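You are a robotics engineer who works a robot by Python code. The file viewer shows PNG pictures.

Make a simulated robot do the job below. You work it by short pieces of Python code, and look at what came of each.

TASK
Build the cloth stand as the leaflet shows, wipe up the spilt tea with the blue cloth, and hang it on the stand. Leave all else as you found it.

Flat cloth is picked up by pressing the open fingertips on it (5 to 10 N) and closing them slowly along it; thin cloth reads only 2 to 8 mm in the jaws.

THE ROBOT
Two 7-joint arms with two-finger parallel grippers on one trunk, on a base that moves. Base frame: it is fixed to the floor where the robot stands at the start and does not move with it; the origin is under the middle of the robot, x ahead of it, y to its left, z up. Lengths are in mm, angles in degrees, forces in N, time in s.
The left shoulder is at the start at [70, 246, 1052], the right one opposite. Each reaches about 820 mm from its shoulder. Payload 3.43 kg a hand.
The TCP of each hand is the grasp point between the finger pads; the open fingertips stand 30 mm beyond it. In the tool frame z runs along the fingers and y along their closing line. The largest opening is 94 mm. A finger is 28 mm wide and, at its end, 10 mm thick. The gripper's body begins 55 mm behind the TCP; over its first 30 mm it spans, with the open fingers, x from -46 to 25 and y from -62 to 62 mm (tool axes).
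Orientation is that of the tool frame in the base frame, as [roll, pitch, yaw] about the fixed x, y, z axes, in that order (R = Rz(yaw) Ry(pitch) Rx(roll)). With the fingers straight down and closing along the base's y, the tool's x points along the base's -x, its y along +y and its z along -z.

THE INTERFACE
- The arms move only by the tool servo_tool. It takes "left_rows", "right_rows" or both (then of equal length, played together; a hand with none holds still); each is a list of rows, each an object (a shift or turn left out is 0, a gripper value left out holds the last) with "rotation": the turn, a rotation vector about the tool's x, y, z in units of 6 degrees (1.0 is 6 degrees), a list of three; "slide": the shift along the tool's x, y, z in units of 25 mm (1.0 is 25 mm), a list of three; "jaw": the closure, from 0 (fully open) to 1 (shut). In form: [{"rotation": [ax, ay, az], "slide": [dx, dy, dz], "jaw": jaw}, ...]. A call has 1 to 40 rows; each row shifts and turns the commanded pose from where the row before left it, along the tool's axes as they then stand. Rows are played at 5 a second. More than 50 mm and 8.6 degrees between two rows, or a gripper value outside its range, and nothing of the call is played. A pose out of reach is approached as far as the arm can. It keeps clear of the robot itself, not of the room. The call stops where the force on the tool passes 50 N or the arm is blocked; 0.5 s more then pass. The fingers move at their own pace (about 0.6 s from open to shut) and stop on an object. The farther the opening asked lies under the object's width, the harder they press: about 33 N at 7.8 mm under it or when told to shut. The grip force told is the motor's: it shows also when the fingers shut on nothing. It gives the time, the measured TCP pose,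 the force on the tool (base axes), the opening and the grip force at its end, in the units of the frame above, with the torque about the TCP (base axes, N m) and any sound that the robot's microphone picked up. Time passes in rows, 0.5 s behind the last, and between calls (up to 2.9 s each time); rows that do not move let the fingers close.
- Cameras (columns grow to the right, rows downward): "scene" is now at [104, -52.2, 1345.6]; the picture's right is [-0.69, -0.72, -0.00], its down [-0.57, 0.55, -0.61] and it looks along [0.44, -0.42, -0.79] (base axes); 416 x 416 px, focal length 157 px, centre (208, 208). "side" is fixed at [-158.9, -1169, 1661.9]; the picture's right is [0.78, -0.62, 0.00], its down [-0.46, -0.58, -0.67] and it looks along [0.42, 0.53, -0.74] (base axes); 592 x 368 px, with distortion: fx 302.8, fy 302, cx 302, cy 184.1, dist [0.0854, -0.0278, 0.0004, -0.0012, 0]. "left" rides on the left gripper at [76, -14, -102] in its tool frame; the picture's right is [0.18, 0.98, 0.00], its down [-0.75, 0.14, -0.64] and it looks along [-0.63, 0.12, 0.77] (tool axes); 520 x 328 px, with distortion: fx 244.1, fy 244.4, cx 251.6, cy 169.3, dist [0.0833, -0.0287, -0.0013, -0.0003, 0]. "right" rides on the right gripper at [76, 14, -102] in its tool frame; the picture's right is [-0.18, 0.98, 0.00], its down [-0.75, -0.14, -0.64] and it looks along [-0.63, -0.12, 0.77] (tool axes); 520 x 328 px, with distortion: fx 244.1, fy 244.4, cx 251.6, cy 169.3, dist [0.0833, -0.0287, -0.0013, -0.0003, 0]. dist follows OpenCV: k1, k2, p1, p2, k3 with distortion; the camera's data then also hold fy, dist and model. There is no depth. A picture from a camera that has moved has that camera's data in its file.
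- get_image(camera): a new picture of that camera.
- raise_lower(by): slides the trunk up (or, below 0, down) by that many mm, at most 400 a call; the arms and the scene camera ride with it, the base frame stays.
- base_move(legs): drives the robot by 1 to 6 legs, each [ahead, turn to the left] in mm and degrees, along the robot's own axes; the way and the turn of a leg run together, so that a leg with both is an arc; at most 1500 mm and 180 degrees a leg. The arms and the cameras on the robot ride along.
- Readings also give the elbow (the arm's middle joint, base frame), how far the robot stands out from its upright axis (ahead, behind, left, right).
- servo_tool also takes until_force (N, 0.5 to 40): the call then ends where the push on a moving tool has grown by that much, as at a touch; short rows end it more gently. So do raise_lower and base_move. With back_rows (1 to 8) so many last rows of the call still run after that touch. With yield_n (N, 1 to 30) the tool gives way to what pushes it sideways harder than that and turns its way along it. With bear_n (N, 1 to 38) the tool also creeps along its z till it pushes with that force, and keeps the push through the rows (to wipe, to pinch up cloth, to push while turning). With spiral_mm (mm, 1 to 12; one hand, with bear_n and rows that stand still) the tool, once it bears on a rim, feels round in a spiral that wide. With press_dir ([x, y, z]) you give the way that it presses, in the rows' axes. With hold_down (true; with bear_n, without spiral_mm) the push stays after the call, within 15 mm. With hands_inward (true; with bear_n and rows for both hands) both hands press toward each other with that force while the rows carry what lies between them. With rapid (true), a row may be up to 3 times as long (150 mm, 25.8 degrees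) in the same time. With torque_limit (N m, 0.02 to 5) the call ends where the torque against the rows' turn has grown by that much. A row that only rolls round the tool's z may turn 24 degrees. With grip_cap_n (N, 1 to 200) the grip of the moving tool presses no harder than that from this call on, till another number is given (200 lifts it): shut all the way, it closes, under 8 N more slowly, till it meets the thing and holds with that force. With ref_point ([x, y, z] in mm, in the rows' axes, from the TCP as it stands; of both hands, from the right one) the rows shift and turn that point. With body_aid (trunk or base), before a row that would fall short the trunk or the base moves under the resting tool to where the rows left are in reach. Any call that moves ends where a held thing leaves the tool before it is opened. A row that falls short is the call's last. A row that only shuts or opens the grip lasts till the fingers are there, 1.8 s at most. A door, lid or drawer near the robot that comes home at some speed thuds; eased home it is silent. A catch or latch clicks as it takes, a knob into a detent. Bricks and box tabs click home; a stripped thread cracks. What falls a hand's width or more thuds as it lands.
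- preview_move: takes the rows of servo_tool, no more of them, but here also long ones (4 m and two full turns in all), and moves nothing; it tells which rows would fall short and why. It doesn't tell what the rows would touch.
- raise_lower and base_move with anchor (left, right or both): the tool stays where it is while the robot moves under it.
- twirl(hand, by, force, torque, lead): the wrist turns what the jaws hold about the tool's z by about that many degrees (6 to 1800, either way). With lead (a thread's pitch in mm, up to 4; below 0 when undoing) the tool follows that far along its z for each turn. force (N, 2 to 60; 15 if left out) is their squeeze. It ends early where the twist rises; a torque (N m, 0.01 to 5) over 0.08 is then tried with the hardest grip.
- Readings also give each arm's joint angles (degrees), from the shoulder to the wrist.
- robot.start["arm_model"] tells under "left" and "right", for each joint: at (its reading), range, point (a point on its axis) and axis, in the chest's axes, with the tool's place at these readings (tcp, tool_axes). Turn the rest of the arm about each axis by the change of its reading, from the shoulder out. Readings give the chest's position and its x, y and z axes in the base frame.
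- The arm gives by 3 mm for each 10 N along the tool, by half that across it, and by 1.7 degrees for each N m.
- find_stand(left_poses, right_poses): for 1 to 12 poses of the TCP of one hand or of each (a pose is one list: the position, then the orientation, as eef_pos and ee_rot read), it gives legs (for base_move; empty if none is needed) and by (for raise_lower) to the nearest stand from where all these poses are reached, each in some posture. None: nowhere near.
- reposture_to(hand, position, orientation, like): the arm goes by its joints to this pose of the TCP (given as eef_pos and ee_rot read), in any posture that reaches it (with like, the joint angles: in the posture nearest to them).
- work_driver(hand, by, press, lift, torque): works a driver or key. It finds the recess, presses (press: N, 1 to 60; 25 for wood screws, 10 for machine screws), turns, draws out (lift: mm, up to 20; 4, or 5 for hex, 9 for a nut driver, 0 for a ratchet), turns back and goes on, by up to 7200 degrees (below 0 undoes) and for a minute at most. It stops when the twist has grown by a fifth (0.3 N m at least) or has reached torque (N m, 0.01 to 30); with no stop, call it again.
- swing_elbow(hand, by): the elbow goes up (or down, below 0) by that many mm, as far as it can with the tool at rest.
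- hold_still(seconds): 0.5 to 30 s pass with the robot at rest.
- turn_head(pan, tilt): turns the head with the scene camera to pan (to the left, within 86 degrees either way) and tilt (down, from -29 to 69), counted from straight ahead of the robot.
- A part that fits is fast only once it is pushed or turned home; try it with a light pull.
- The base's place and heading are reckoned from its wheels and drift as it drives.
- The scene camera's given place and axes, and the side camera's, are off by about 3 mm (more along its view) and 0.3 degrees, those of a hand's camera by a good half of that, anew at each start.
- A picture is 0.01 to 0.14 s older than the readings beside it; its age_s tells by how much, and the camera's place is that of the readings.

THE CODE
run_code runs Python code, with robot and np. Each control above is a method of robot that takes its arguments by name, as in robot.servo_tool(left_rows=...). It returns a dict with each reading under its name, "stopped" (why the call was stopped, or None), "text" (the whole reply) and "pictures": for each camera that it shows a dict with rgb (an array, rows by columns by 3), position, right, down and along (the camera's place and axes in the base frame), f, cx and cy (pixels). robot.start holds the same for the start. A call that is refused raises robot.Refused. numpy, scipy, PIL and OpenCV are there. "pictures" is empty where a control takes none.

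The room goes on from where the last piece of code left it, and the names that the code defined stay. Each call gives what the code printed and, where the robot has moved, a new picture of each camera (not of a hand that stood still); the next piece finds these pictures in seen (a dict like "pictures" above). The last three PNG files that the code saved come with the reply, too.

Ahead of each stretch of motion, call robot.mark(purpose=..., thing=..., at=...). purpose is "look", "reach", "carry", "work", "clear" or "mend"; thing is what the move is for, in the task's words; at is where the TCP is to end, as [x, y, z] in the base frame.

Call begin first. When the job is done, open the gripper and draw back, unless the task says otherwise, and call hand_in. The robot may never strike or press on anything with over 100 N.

Request:
begin()

```text
The code runs in /workdir/runs/start0.
time: 0.0
left_eef_pos: [503.5, -38.3, 1111.4]
left_ee_rot: [-180.0, -0.1, -180.0]
left_ft_force: [-0.2, 0.1, 0.6]
left_torque: [0.01, -0.02, -0.01]
left_finger_gap: 94.0
left_grasp_force: 0.1
left_joint angles: [146.2, -10.2, 42.1, 58.1, 19.9, -109.3, 76.0]
left_elbow: [244.8, 173.0, 1274.2]
right_eef_pos: [353.7, -433.4, 1015.8]
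right_ee_rot: [-180.0, 0.1, 179.9]
right_ft_force: [-0.1, -0.4, -0.8]
right_torque: [0.02, 0.02, 0.05]
right_finger_gap: 93.9
right_grasp_force: 0.1
right_joint angles: [141.6, 95.8, 68.1, 118.6, 26.6, 163.9, 132.3]
right_elbow: [76.9, -535.9, 1041.7]
trunk travel left (down, up): [-632.0, 208.0]
robot x, y, heading: [-2.1, 0.7, -0.1]
stands out: [557.0, 272.0, 309.0, 601.0]
chest position: [0.2, -1.1, 1052.2]
chest axes: [[1.0, 0.0, -0.0001], [0.0, 1.0, 0.0002], [0.0001, -0.0002, 1.0]]
head pan, tilt: [-43.9, 52.4]
at 0 s; pictures: scene, right, left, side
```

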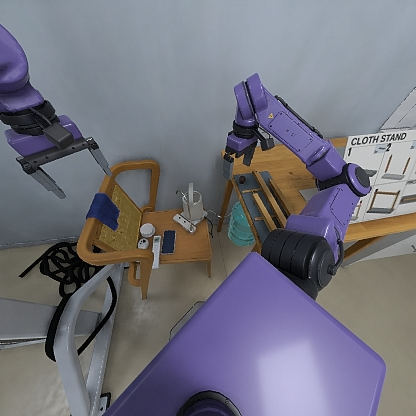

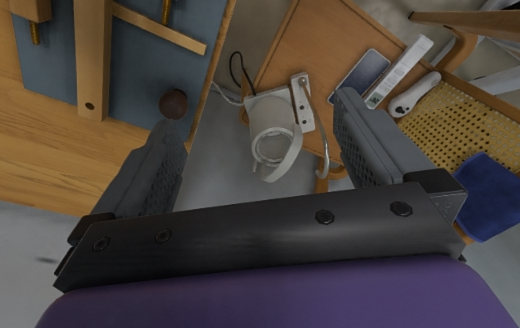

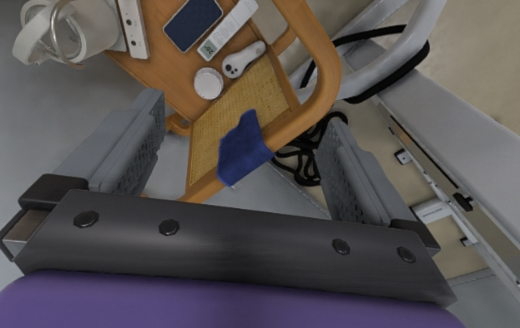

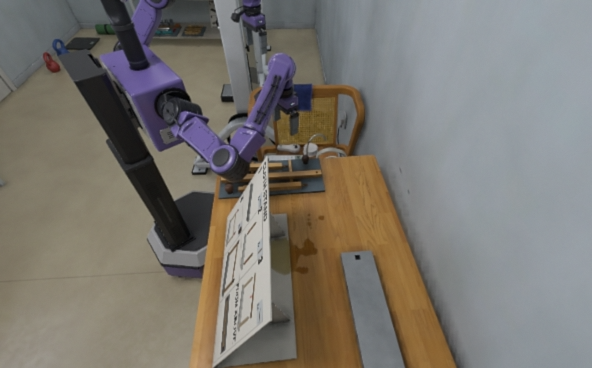

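```python
from PIL import Image
import cv2, json
print(robot.start.keys())
P=robot.start['pictures']
for k,v in P.items():
    print(k,{a:(b if a!='rgb' else b.shape) for a,b in v.items()})
def save(img,name,scale=3,box=None):
    im=Image.fromarray(img)
    if box: im=im.crop(box)
    im=im.resize((int(im.width*scale),int(im.height*scale)),Image.LANCZOS)
    im.save(name)
save(P['scene']['rgb'],'a.png',3)
save(P['side']['rgb'],'b.png',4,(180,60,480,368))
save(P['right']['rgb'],'c.png',2.5)
print(robot.start['arm_model'])
print(robot.start['text'])
```

```text
dict_keys(['stopped', 'text', 'time', 'left_eef_pos', 'left_ee_rot', 'left_ft_force', 'left_torque', 'left_finger_gap', 'left_grasp_force', 'left_joint angles', 'left_elbow', 'right_eef_pos', 'right_ee_rot', 'right_ft_force', 'right_torque', 'right_finger_gap', 'right_grasp_force', 'right_joint angles', 'right_elbow', 'trunk travel left (down, up)', 'robot x, y, heading', 'stands out', 'chest position', 'chest axes', 'head pan, tilt', 'pictures', 'arm_model'])
scene {'position': array([ 104. ,  -52.2, 1345.6]), 'right': array([-6.939e-01, -7.201e-01, -1.000e-04]), 'down': array([-0.5706,  0.5499, -0.61  ]), 'along': array([ 0.4393, -0.4232, -0.7924]), 'f': 157.0, 'cx': 208.0, 'cy': 208.0, 'age_s': 0.046, 'rgb': (416, 416, 3)}
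right {'position': array([ 276.4, -417.7, 1118.5]), 'right': array([1.843e-01, 9.829e-01, 5.000e-04]), 'down': array([ 0.7532, -0.1415,  0.6424]), 'along': array([ 0.6315, -0.118 , -0.7664]), 'f': 244.1, 'cx': 251.6, 'cy': 169.3, 'fy': 244.4, 'dist': array([ 0.0833, -0.0287, -0.0013, -0.0003,  0.    ]), 'model': 'radial', 'age_s': 0.035, 'rgb': (328, 520, 3)}
left {'position': array([ 427.2,  -52.5, 1216.3]), 'right': array([-1.843e-01,  9.828e-01,  1.000e-04]), 'down': array([0.7539, 0.1412, 0.6416]), 'along': array([ 0.6307,  0.1183, -0.767 ]), 'f': 244.1, 'cx': 251.6, 'cy': 169.3, 'fy': 244.4, 'dist': array([ 0.0833, -0.0287, -0.0013, -0.0003,  0.    ]), 'model': 'radial', 'age_s': 0.031, 'rgb': (328, 520, 3)}
side {'position': array([ -158.9, -1169. ,  1661.9]), 'right': array([ 0.781 , -0.6246,  0.    ]), 'down': array([-0.4621, -0.5778, -0.6727]), 'along': array([ 0.4202,  0.5254, -0.7399]), 'f': 302.8, 'cx': 302.0, 'cy': 184.1, 'fy': 302.0, 'dist': array([ 0.0854, -0.0278,  0.0004, -0.0012,  0.    ]), 'model': 'radial', 'age_s': 0.013, 'rgb': (368, 592, 3)}
{'left': {'at': [146.21, -10.19, 42.07, 58.08, 19.89, -109.3, 76.0], 'range': [[-66.0, 170.0], [-23.0, 147.0], [-147.0, 147.0], [2.0, 144.0], [-164.0, 164.0], [-164.0, 164.0], [-172.0, 172.0]], 'point': [[69.9, 177.3, 0.0], [69.9, 246.5, 0.0], [117.4, 231.2, 71.1], [244.7, 175.8, 221.7], [330.9, 111.7, 250.2], [503.0, -36.8, 249.9], [503.1, -36.9, 194.9]], 'axis': [[0.0, -1.0, 0.0002], [-0.8311, 0.0001, 0.5561], [-0.5473, 0.1768, -0.8181], [0.6299, 0.7306, -0.2636], [-0.7571, 0.6533, 0.0013], [-0.8406, -0.2096, 0.4995], [-0.001, 0.0005, 1.0]], 'slides': [False, False, False, False, False, False, False], 'tcp': [503.2, -36.9, 59.9], 'tool_axes': [[-1.0, -0.0003, -0.001], [-0.0003, 1.0, -0.0005], [0.001, -0.0005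, -1.0]]}, 'right': {'at': [141.64, 95.8, 68.09, 118.56, 26.63, 163.87, 132.26], 'range': [[-66.0, 170.0], [-23.0, 147.0], [-147.0, 147.0], [2.0, 144.0], [-164.0, 164.0], [-164.0, 164.0], [-172.0, 172.0]], 'point': [[69.9, -176.8, 0.1], [69.9, -246.0, 0.1], [64.4, -332.5, -6.7], [77.4, -536.9, -8.2], [172.6, -522.0, 47.1], [352.3, -432.6, 154.0], [352.3, -432.6, 99.0]], 'axis': [[0.0, -1.0, 0.0002], [0.7842, -0.0001, -0.6205], [-0.0627, -0.9949, -0.0791], [-0.4972, -0.0375, 0.8668], [0.7901, 0.3933, 0.4702], [0.6409, 0.5823, -0.5002], [0.0002, -0.0003, -1.0]], 'slides': [False, False, False, False, False, False, False], 'tcp': [352.3, -432.6, -36.0], 'tool_axes': [[-1.0, -0.0002, -0.0002], [-0.0002, 1.0, -0.0003], [0.0002, -0.0003, -1.0]]}}
time: 0.0
left_eef_pos: [503.5, -38.3, 1111.4]
left_ee_rot: [-180.0, -0.1, -180.0]
left_ft_force: [-0.2, 0.1, 0.6]
left_torque: [0.01, -0.02, -0.01]
left_finger_gap: 94.0
left_grasp_force: 0.1
left_joint angles: [146.2, -10.2, 42.1, 58.1, 19.9, -109.3, 76.0]
left_elbow: [244.8, 173.0, 1274.2]
right_eef_pos: [353.7, -433.4, 1015.8]
right_ee_rot: [-180.0, 0.1, 179.9]
right_ft_force: [-0.1, -0.4, -0.8]
right_torque: [0.02, 0.02, 0.05]
right_finger_gap: 93.9
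right_grasp_force: 0.1
right_joint angles: [141.6, 95.8, 68.1, 118.6, 26.6, 163.9, 132.3]
right_elbow: [76.9, -535.9, 1041.7]
trunk travel left (down, up): [-632.0, 208.0]
robot x, y, heading: [-2.1, 0.7, -0.1]
stands out: [557.0, 272.0, 309.0, 601.0]
chest position: [0.2, -1.1, 1052.2]
chest axes: [[1.0, 0.0, -0.0001], [0.0, 1.0, 0.0002], [0.0001, -0.0002, 1.0]]
head pan, tilt: [-43.9, 52.4]
at 0 s; pictures: a.png, b.png, c.png
```

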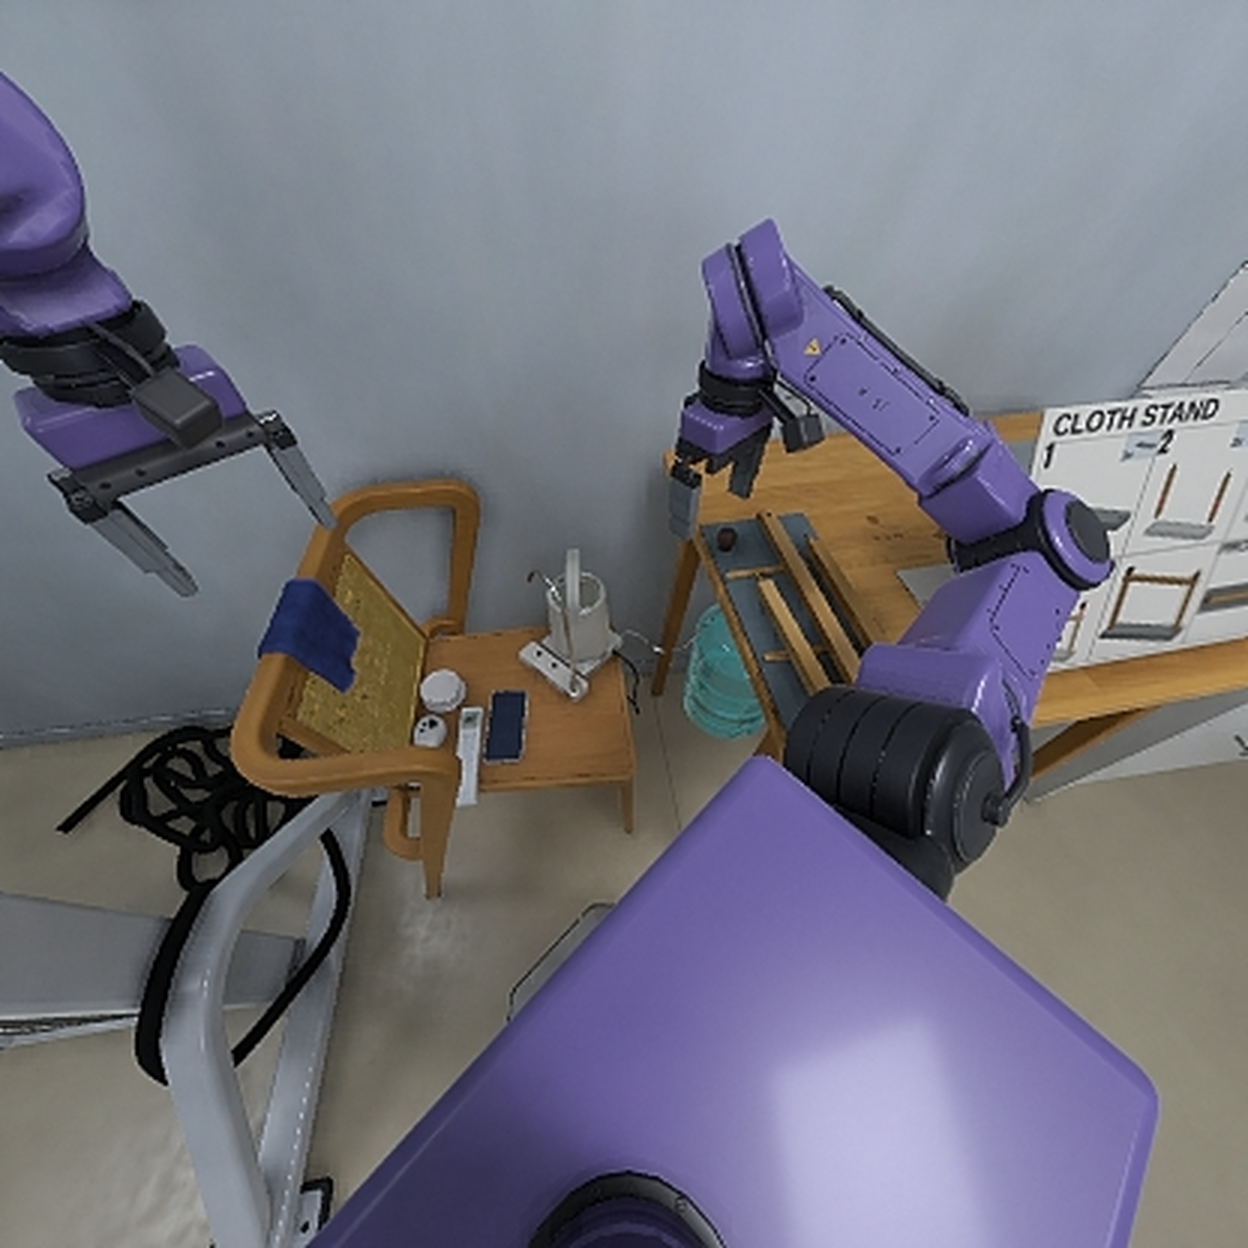

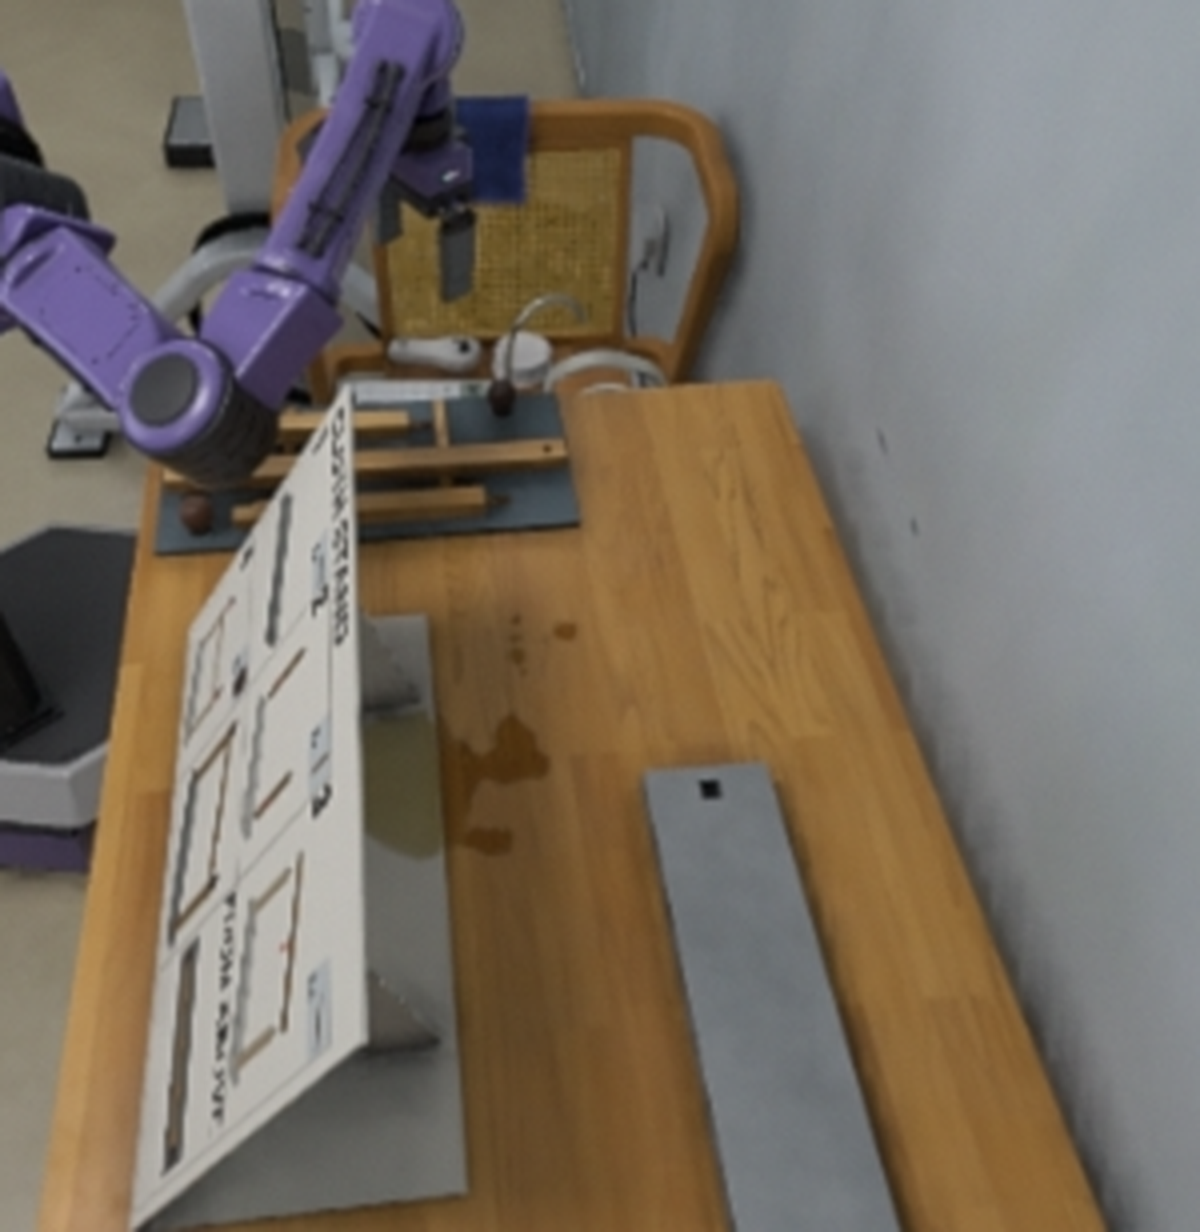

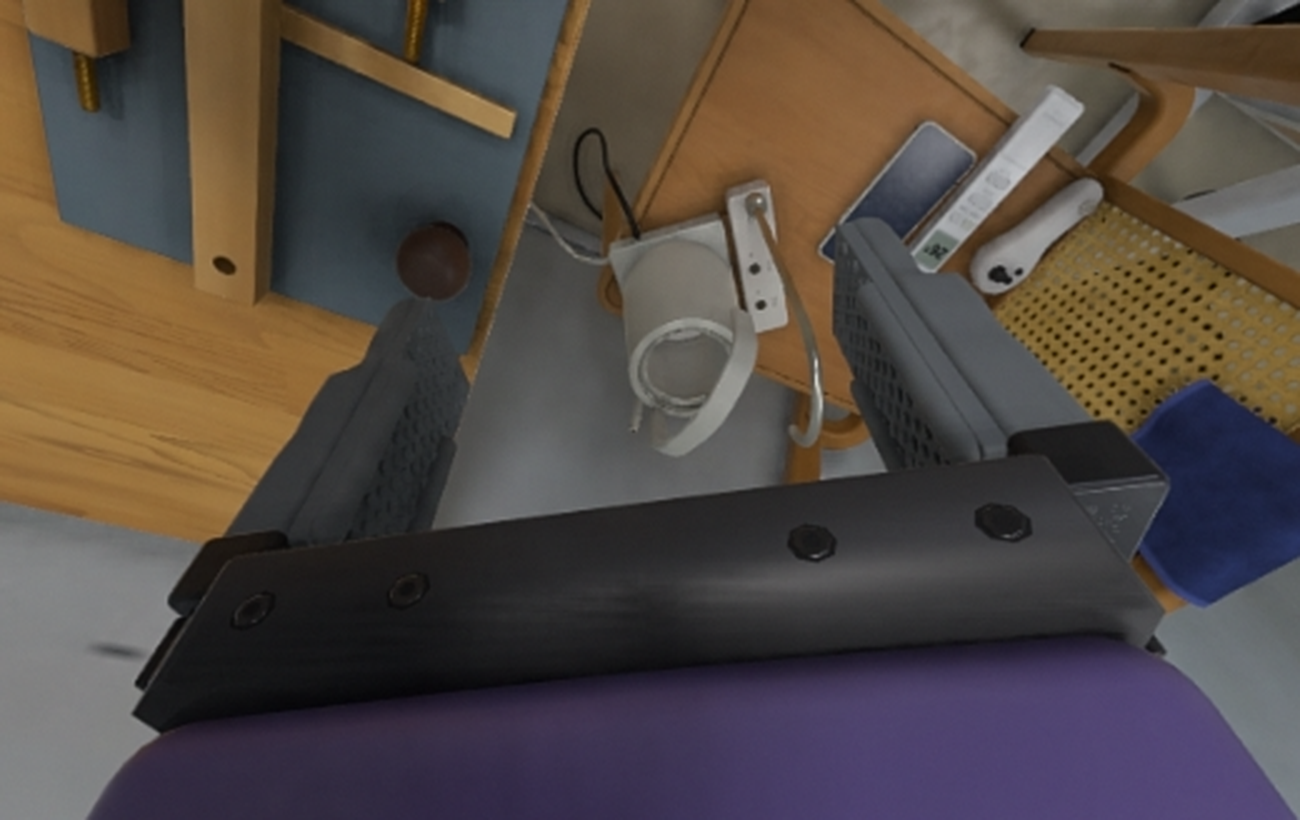

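```python
from scipy.spatial.transform import Rotation as Rot
np.set_printoptions(precision=1,suppress=True,linewidth=160)
def ray(c,u,v):
    if 'dist' in c:
        K=np.array([[c['f'],0,c['cx']],[0,c.get('fy',c['f']),c['cy']],[0,0,1.]])
        p=cv2.undistortPointsIter(np.array([[[u,v]]],float),K,np.array(c['dist'],float),None,None,(3,100,1e-9))[0,0]
    else: p=np.array([(u-c['cx'])/c['f'],(v-c['cy'])/c['f']])
    d=p[0]*np.array(c['right'])+p[1]*np.array(c['down'])+np.array(c['along'])
    return np.array(c['position'],float),d/np.linalg.norm(d)
def onz(c,u,v,z):
    o,d=ray(c,u,v); return o+d*(z-o[2])/d[2]
def proj(c,p):
    p=np.atleast_2d(np.array(p,float))-c['position']
    q=np.stack([p@c['right'],p@c['down'],p@c['along']],1)
    x=q[:,0]/q[:,2]; y=q[:,1]/q[:,2]
    if 'dist' in c:
        k1,k2,p1,p2,k3=c['dist']; r2=x*x+y*y
        s=1+k1*r2+k2*r2*r2+k3*r2**3
        x,y=x*s+2*p1*x*y+p2*(r2+2*x*x), y*s+p1*(r2+2*y*y)+2*p2*x*y
    return np.stack([c['f']*x+c['cx'],c.get('fy',c['f'])*y+c['cy']],1)
def tri(*obs):
    A=np.zeros((3,3));b=np.zeros(3);rs=[]
    for c,u,v in obs:
        o,d=ray(c,u,v);M=np.eye(3)-np.outer(d,d);A+=M;b+=M@o;rs.append((o,M))
    p=np.linalg.solve(A,b)
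    return p,[round(float(np.linalg.norm(M@(p-o))),1) for o,M in rs]
S0=P
robot.mark(purpose="look",thing="leaflet",at=[353.7,-433.4,1015.8])
r=robot.turn_head(pan=-80,tilt=42)
print(r['text'])
S1=robot.get_image('scene')['pictures']['scene']
save(S1['rgb'],'a.png',3)
```

```text
time: 1.4
left_eef_pos: [503.5, -38.3, 1111.4]
left_ee_rot: [-180.0, -0.1, -180.0]
left_ft_force: [-0.6, 0.1, 0.3]
left_torque: [-0.01, -0.04, -0.04]
left_finger_gap: 94.0
left_grasp_force: 0.0
left_joint angles: [146.2, -10.2, 42.1, 58.1, 19.9, -109.3, 76.0]
left_elbow: [244.8, 173.0, 1274.2]
right_eef_pos: [353.8, -433.5, 1015.8]
right_ee_rot: [-180.0, 0.1, 179.9]
right_ft_force: [0.6, -0.2, -0.3]
right_torque: [-0.04, 0.0, 0.0]
right_finger_gap: 93.9
right_grasp_force: 0.1
right_joint angles: [141.6, 95.8, 68.1, 118.6, 26.6, 163.9, 132.3]
right_elbow: [76.9, -535.9, 1041.7]
trunk travel left (down, up): [-632.0, 208.0]
robot x, y, heading: [-2.1, 0.7, -0.1]
stands out: [557.0, 272.0, 309.0, 601.0]
chest position: [0.2, -1.1, 1052.2]
chest axes: [[1.0, 0.0, -0.0001], [0.0, 1.0, 0.0002], [0.0001, -0.0002, 1.0]]
head pan, tilt: [-79.9, 42.1]
Traceback (most recent call last):
  File "code2", line 32, in <module>
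    S1=robot.get_image('scene')['pictures']['scene']
       ~~~~~~~~~~~~~~~^^^^^^^^^
TypeError: Robot.__getattr__.<locals>.call() takes 0 positional arguments but 1 was given
at 1 s; pictures: scene, side
```

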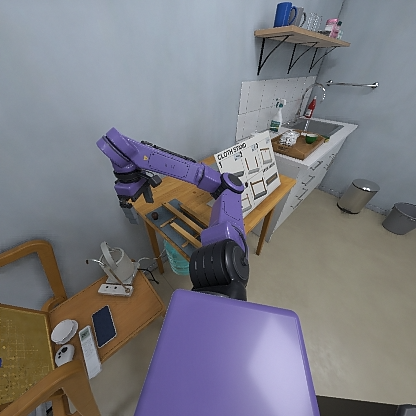

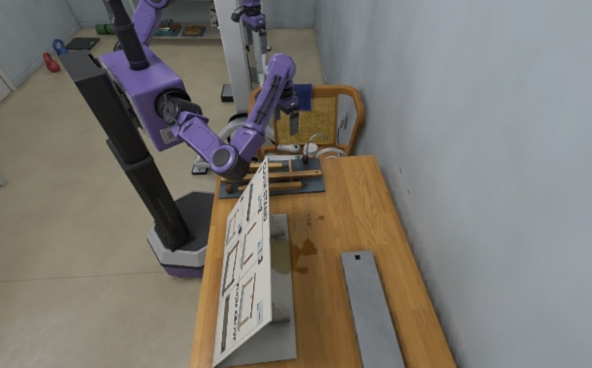

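```python
def gi(cam): return robot.get_image(camera=cam)['pictures'][cam]
S1=gi('scene')
print({a:b for a,b in S1.items() if a!='rgb'})
save(S1['rgb'],'a.png',6,(110,110,310,290))
save(S0['scene']['rgb'],'b.png',7,(300,110,416,250))
save(S0['side']['rgb'],'c.png',6,(200,140,310,368))
```

```text
{'position': array([  64.8,  -82.6, 1359.9]), 'right': array([-1. , -0.2,  0. ]), 'down': array([-0.1,  0.7, -0.7]), 'along': array([ 0.1, -0.7, -0.7]), 'f': 157.0, 'cx': 208.0, 'cy': 208.0, 'age_s': 0.03}
at 1 s; pictures: a.png, b.png, c.png
```

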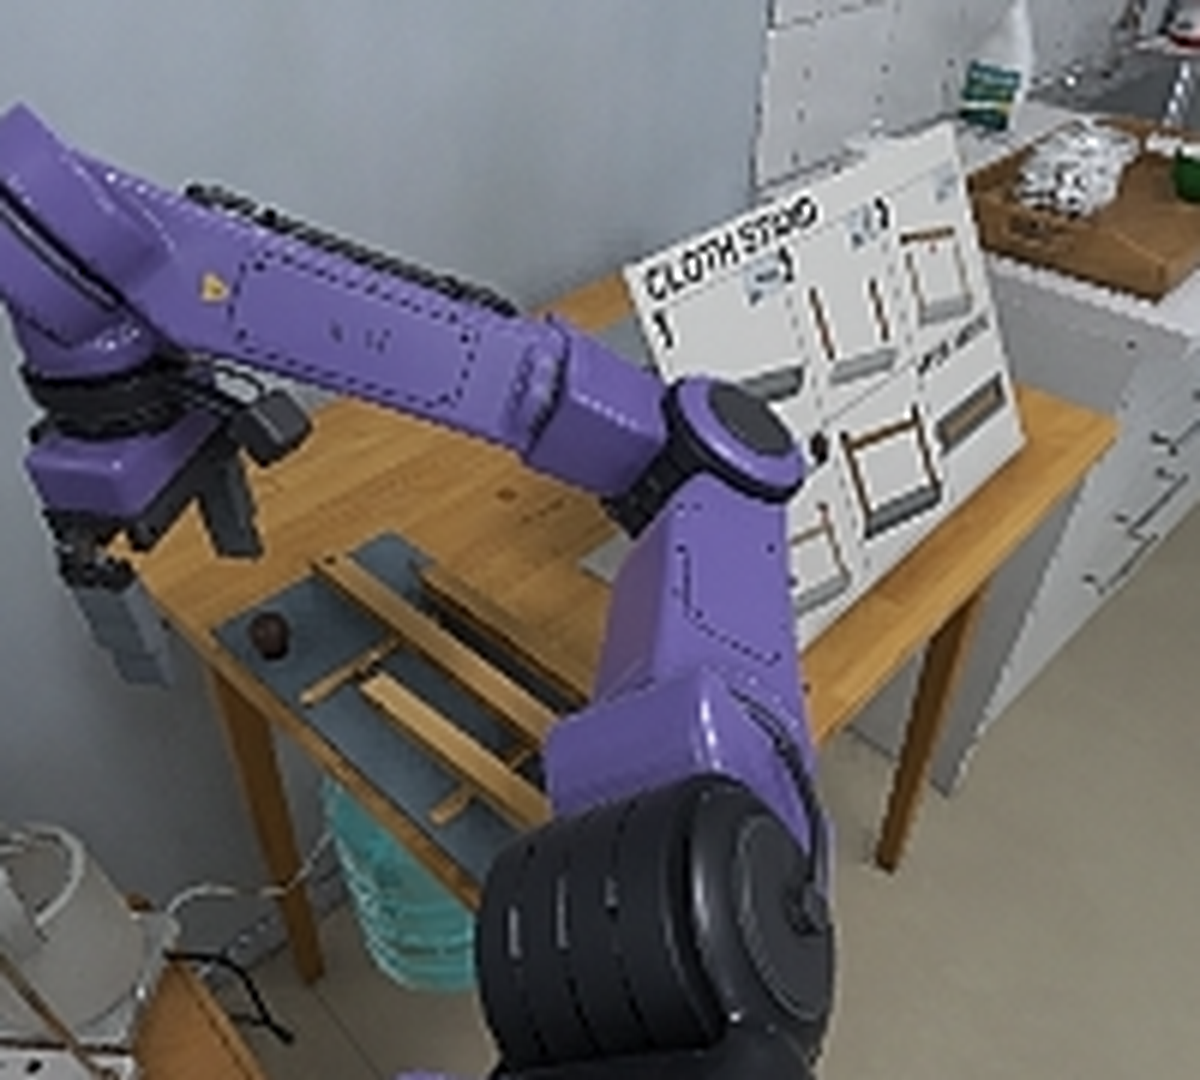

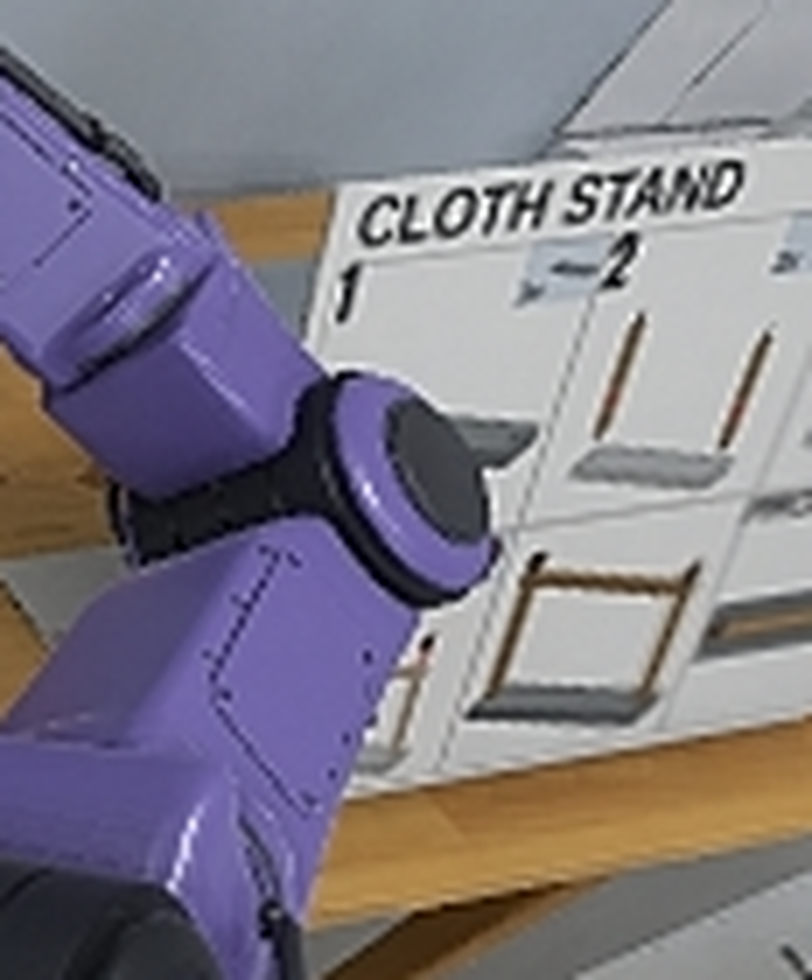

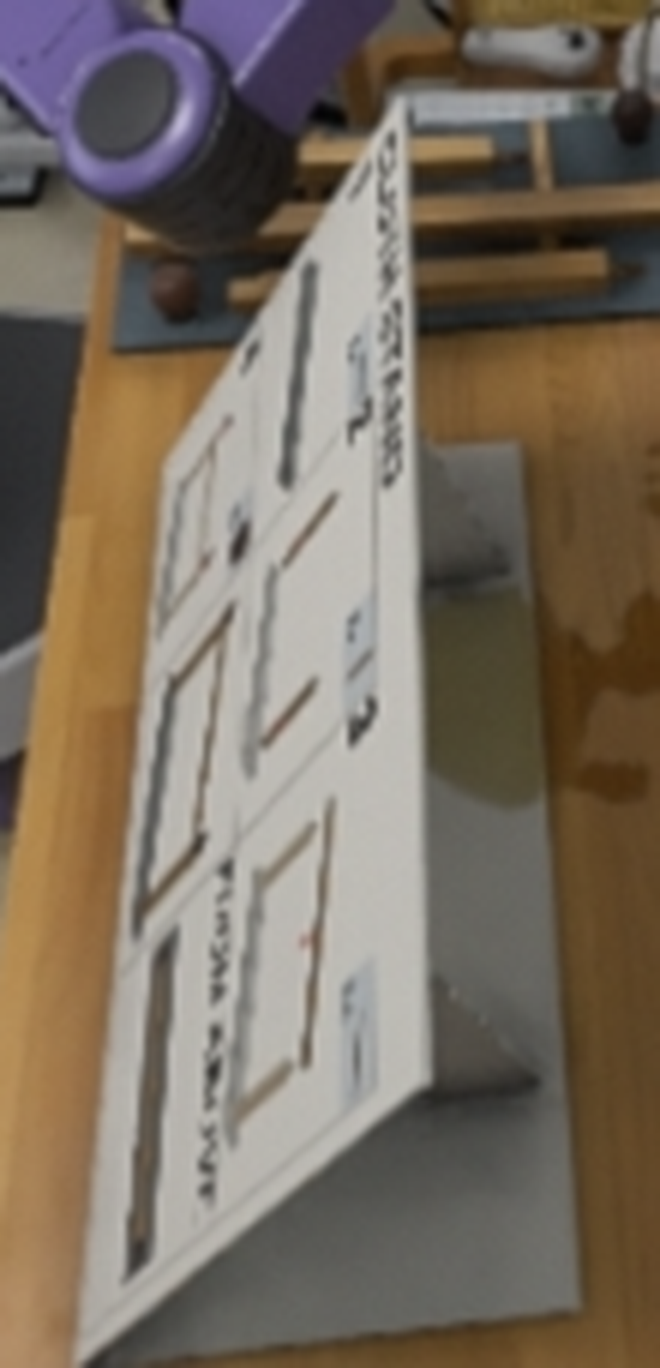

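```python
np.set_printoptions(precision=2,suppress=True,linewidth=160)
sc0=S0['scene'];sd=S0['side'];rh0=S0['right'];lh0=S0['left']
def B(x,y): return (sd,180+x/4-.4,60+y/4-.4)
def A(x,y): return (sc0,x/3-.33,y/3-.33)
def C(x,y): return (rh0,x/2.5-.3,y/2.5-.3)
def D(x,y): return (S1,110+x/6-.4,110+y/6-.4)
print('table corner',tri(B(778,380),A(665,455)))
print('knob1',tri(B(501,397),A(727,540),C(434,261),D(268,635)))
print('bar hole',tri(B(547,449),C(224,265),D(328,561)))
print('mat corner',tri(B(580,524),A(806,514),C(60,218),D(392,532)))
print('leaflet TL',tri(B(348,385),A(1044,409),D(625,268)))
print('leaflet TR',tri(B(368,1042),D(950,124)))
print('leaflet BR',tri(B(133,1225),D(1025,442)))
print('leaflet base corner',tri(B(428,616),A(897,571),D(580,562)))
print('drop',tri(B(566,631),A(872,520),D(507,494)))
```

```text
table corner (array([ 619.05, -648.43,  848.84]), [4.3, 4.3])
knob1 (array([ 375.  , -518.04,  878.39]), [0.4, 2.3, 2.2, 4.1])
bar hole (array([ 362.14, -600.21,  882.25]), [0.6, 3.1, 3.3])
mat corner (array([ 338.07, -672.4 ,  859.02]), [1.6, 4.2, 1.9, 3.2])
leaflet TL (array([ 141.92, -643.2 , 1116.29]), [0.8, 1.0, 1.6])
leaflet TR (array([ -86.48, -994.24, 1114.56]), [0.7, 0.7])
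leaflet BR (array([-210.32, -909.3 ,  860.35]), [0.8, 0.8])
leaflet base corner (array([ 176.6 , -666.8 ,  854.05]), [0.9, 1.9, 1.0])
drop (array([ 258.12, -748.56,  852.27]), [0.5, 2.1, 2.6])
at 1 s; pictures: none, as the robot has not moved
```

```python
from PIL import ImageDraw
TH=np.radians(-33.0)
U=np.array([np.cos(TH),np.sin(TH),0]);V=np.array([-np.sin(TH),np.cos(TH),0]);Z=np.array([0,0,1.])
def T2W(u,v,z): return u*U+v*V+z*Z
def W2T(p): p=np.array(p,float); return np.array([p@U,p@V,p[2]])
def ortho(c,z,ur,vr,s=1.0,name=None,grid=100,ret=False):
    # picture: up = +u, left = +v
    H=int((ur[1]-ur[0])*s);W=int((vr[1]-vr[0])*s)
    uu=ur[1]-(np.arange(H)+.5)/s; vv=vr[1]-(np.arange(W)+.5)/s
    UU,VV=np.meshgrid(uu,vv,indexing='ij')
    pts=UU[...,None]*U+VV[...,None]*V+z*Z
    px=proj(c,pts.reshape(-1,3)).reshape(H,W,2).astype(np.float32)
    beh=((pts-c['position'])@c['along'])<1
    px[beh]=-100
    im=cv2.remap(c['rgb'],px[...,0],px[...,1],cv2.INTER_CUBIC)
    if ret: return im
    I=Image.fromarray(im);d=ImageDraw.Draw(I,'RGBA')
    if grid:
        for u in np.arange(np.ceil(ur[0]/grid)*grid,ur[1],grid):
            y=(ur[1]-u)*s;d.line([(0,y),(W,y)],fill=(255,255,255,70));d.text((2,y),str(int(u)),fill=(255,255,0,255))
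        for v in np.arange(np.ceil(vr[0]/grid)*grid,vr[1],grid):
            x=(vr[1]-v)*s;d.line([(x,0),(x,H)],fill=(255,255,255,70));d.text((x+2,2),str(int(v)),fill=(255,255,0,255))
    if name:I.save(name)
    return I
ortho(sd,853,(150,950),(-1100,-100),1.3,'a.png')
ortho(S1,853,(150,950),(-1400,-100),1.0,'b.png')
ortho(sc0,0,(-600,1200),(-900,900),0.7,'c.png')
for p in [[619,-648,849],[375,-518,878],[141.9,-643,1116],[-86.5,-994,1114],[-210,-909,860],[176.6,-666.8,854]]: print(W2T(p))
```

```text
[ 872.06 -206.33  849.  ]
[ 596.62 -230.19  878.  ]
[ 469.21 -461.98 1116.  ]
[ 468.83 -880.75 1114.  ]
[ 318.96 -876.73  860.  ]
[ 511.27 -463.04  854.  ]
at 1 s; pictures: a.png, b.png, c.png
```

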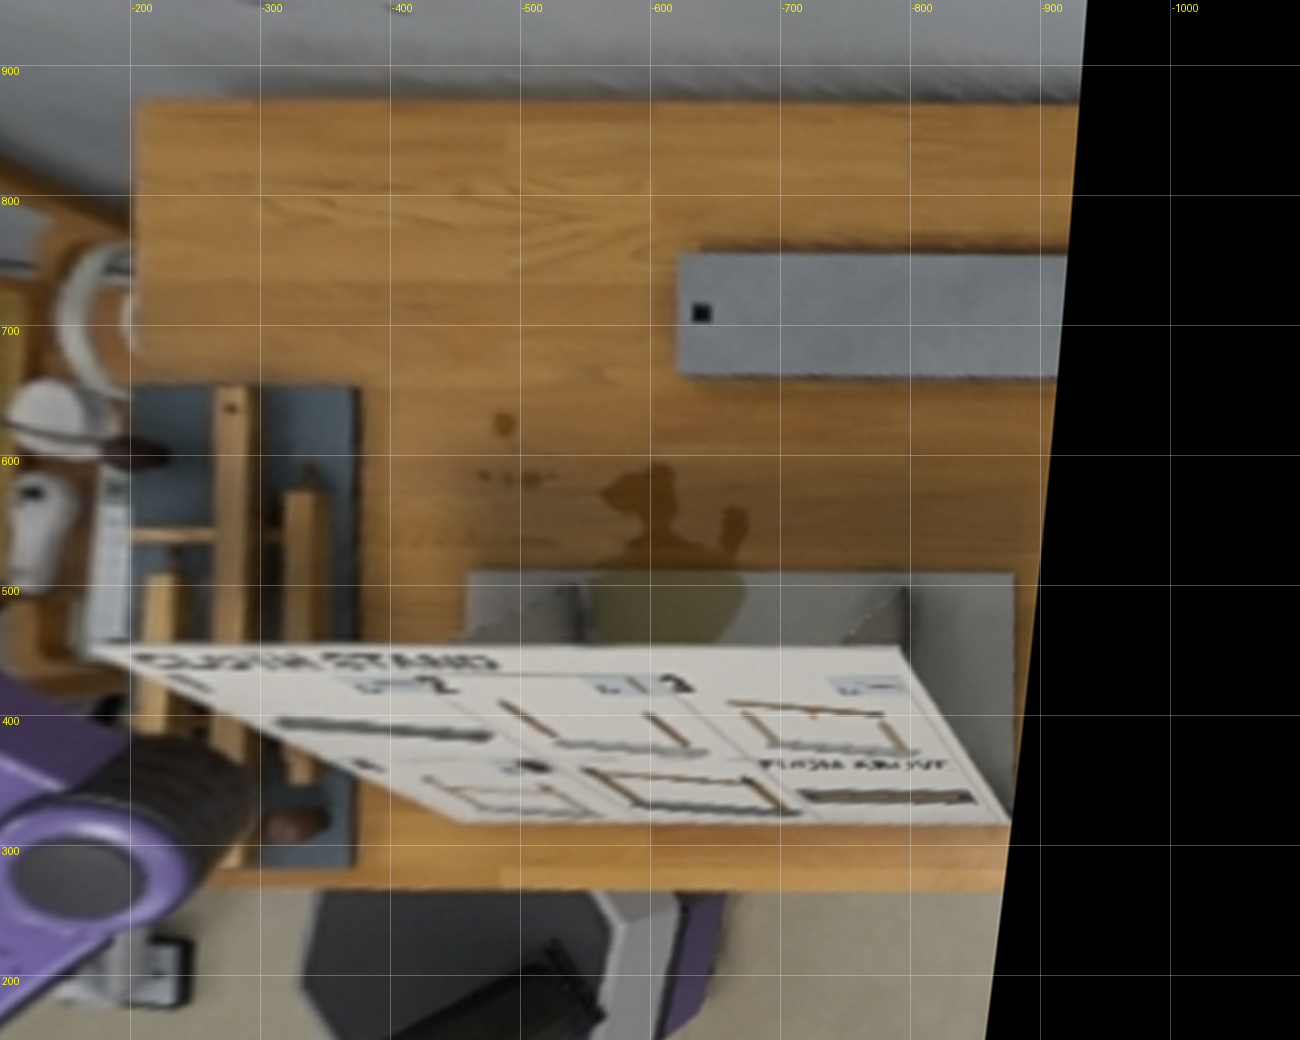

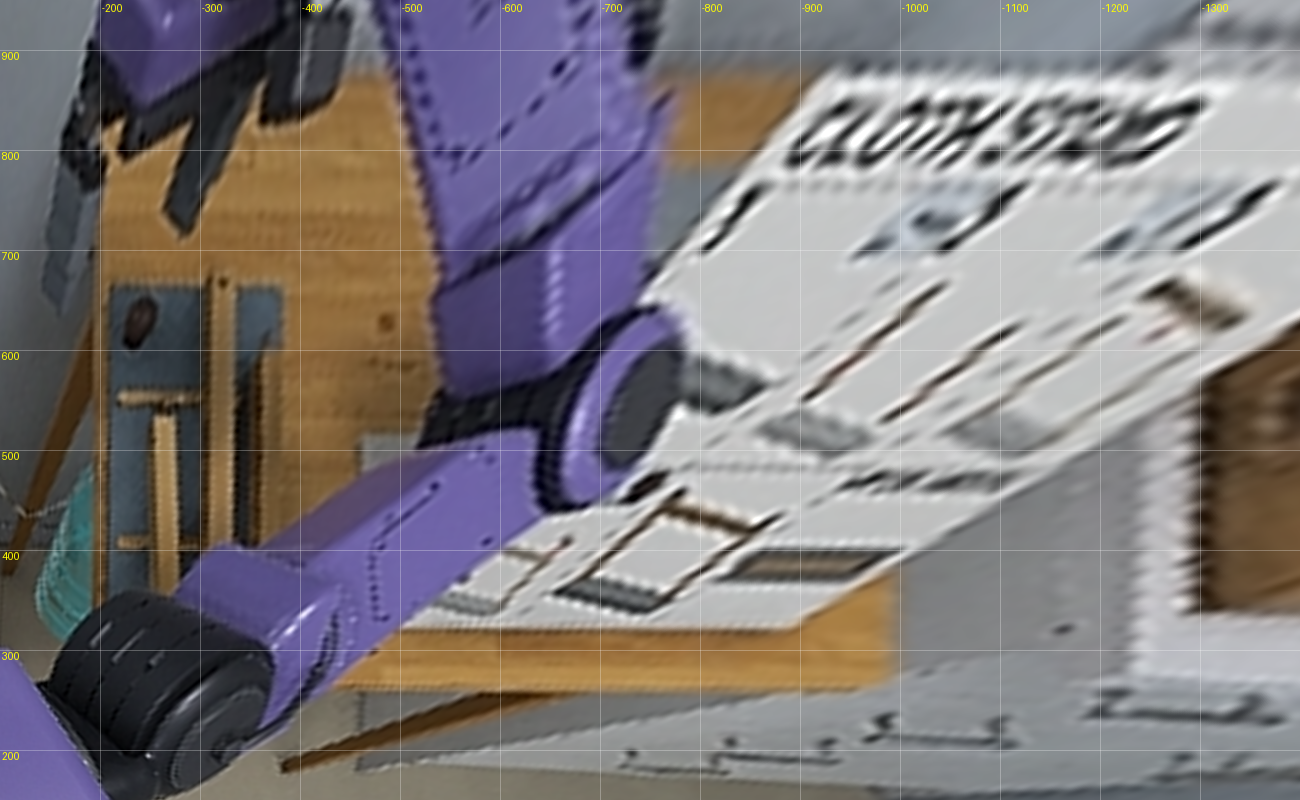

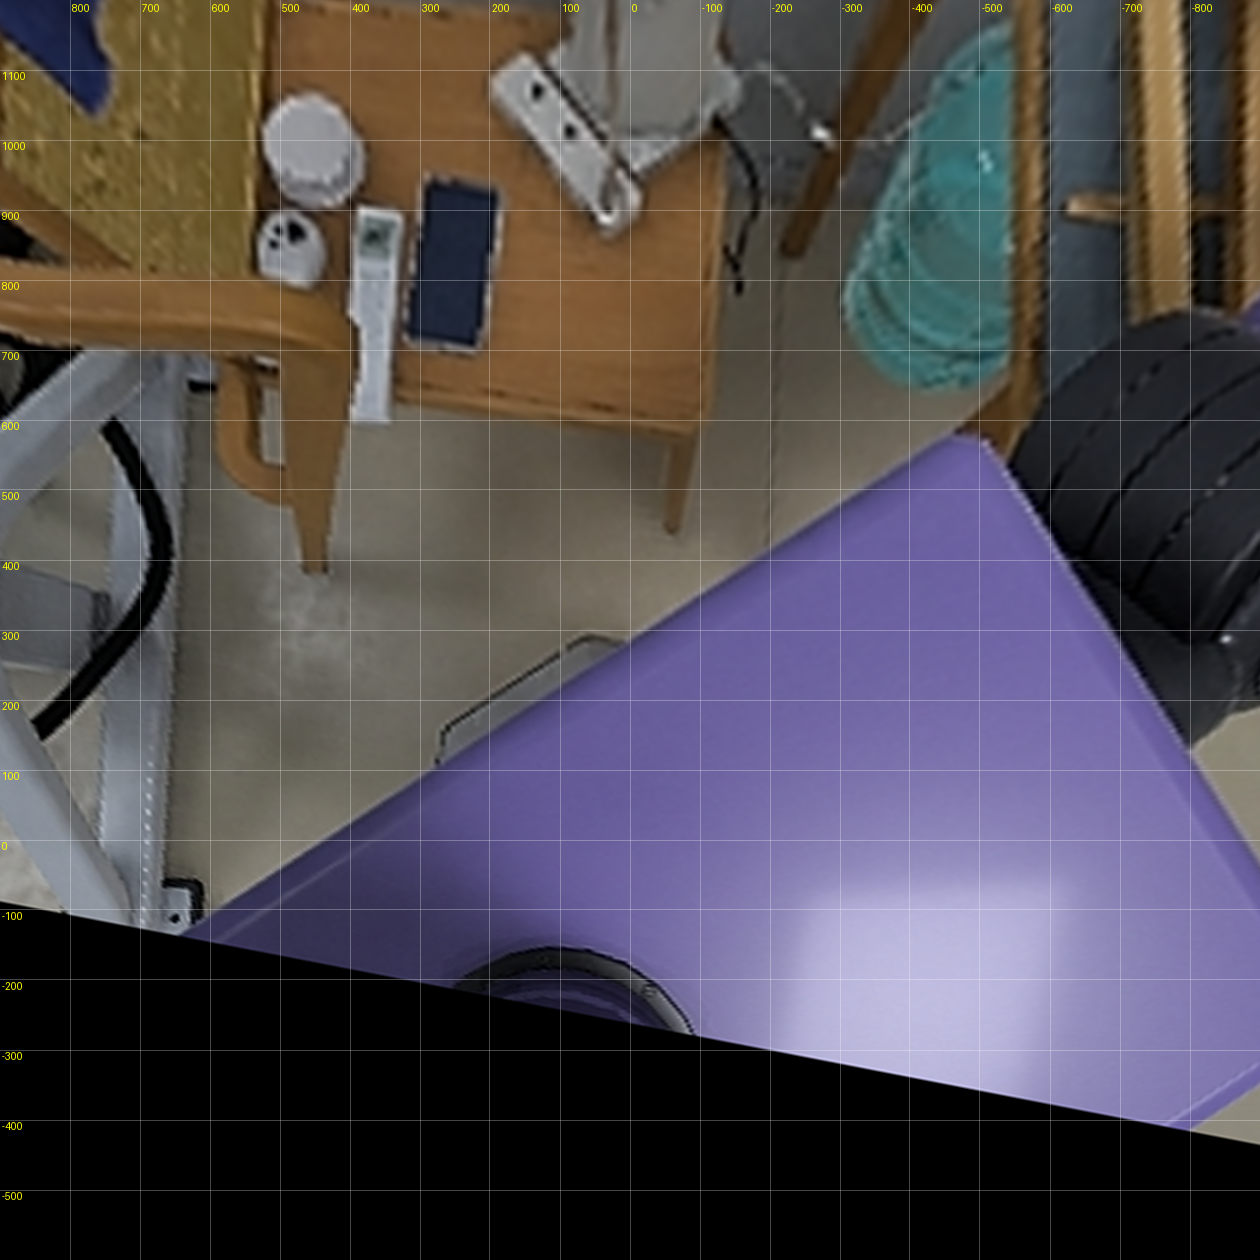

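```python
def avg(cam,n=6):
    cs=[gi(cam) for _ in range(n)]
    c=dict(cs[0]); c['rgb']=np.mean([k['rgb'] for k in cs],0).round().astype(np.uint8); return c
sdA=avg('side');lhA=avg('left')
save(lhA['rgb'],'a.png',6,(170,60,350,220))
save(sdA['rgb'],'b.png',10,(255,195,355,295))
save(sdA['rgb'],'c.png',3,(40,0,400,300))
```

```text
at 1 s; pictures: a.png, b.png, c.png
```

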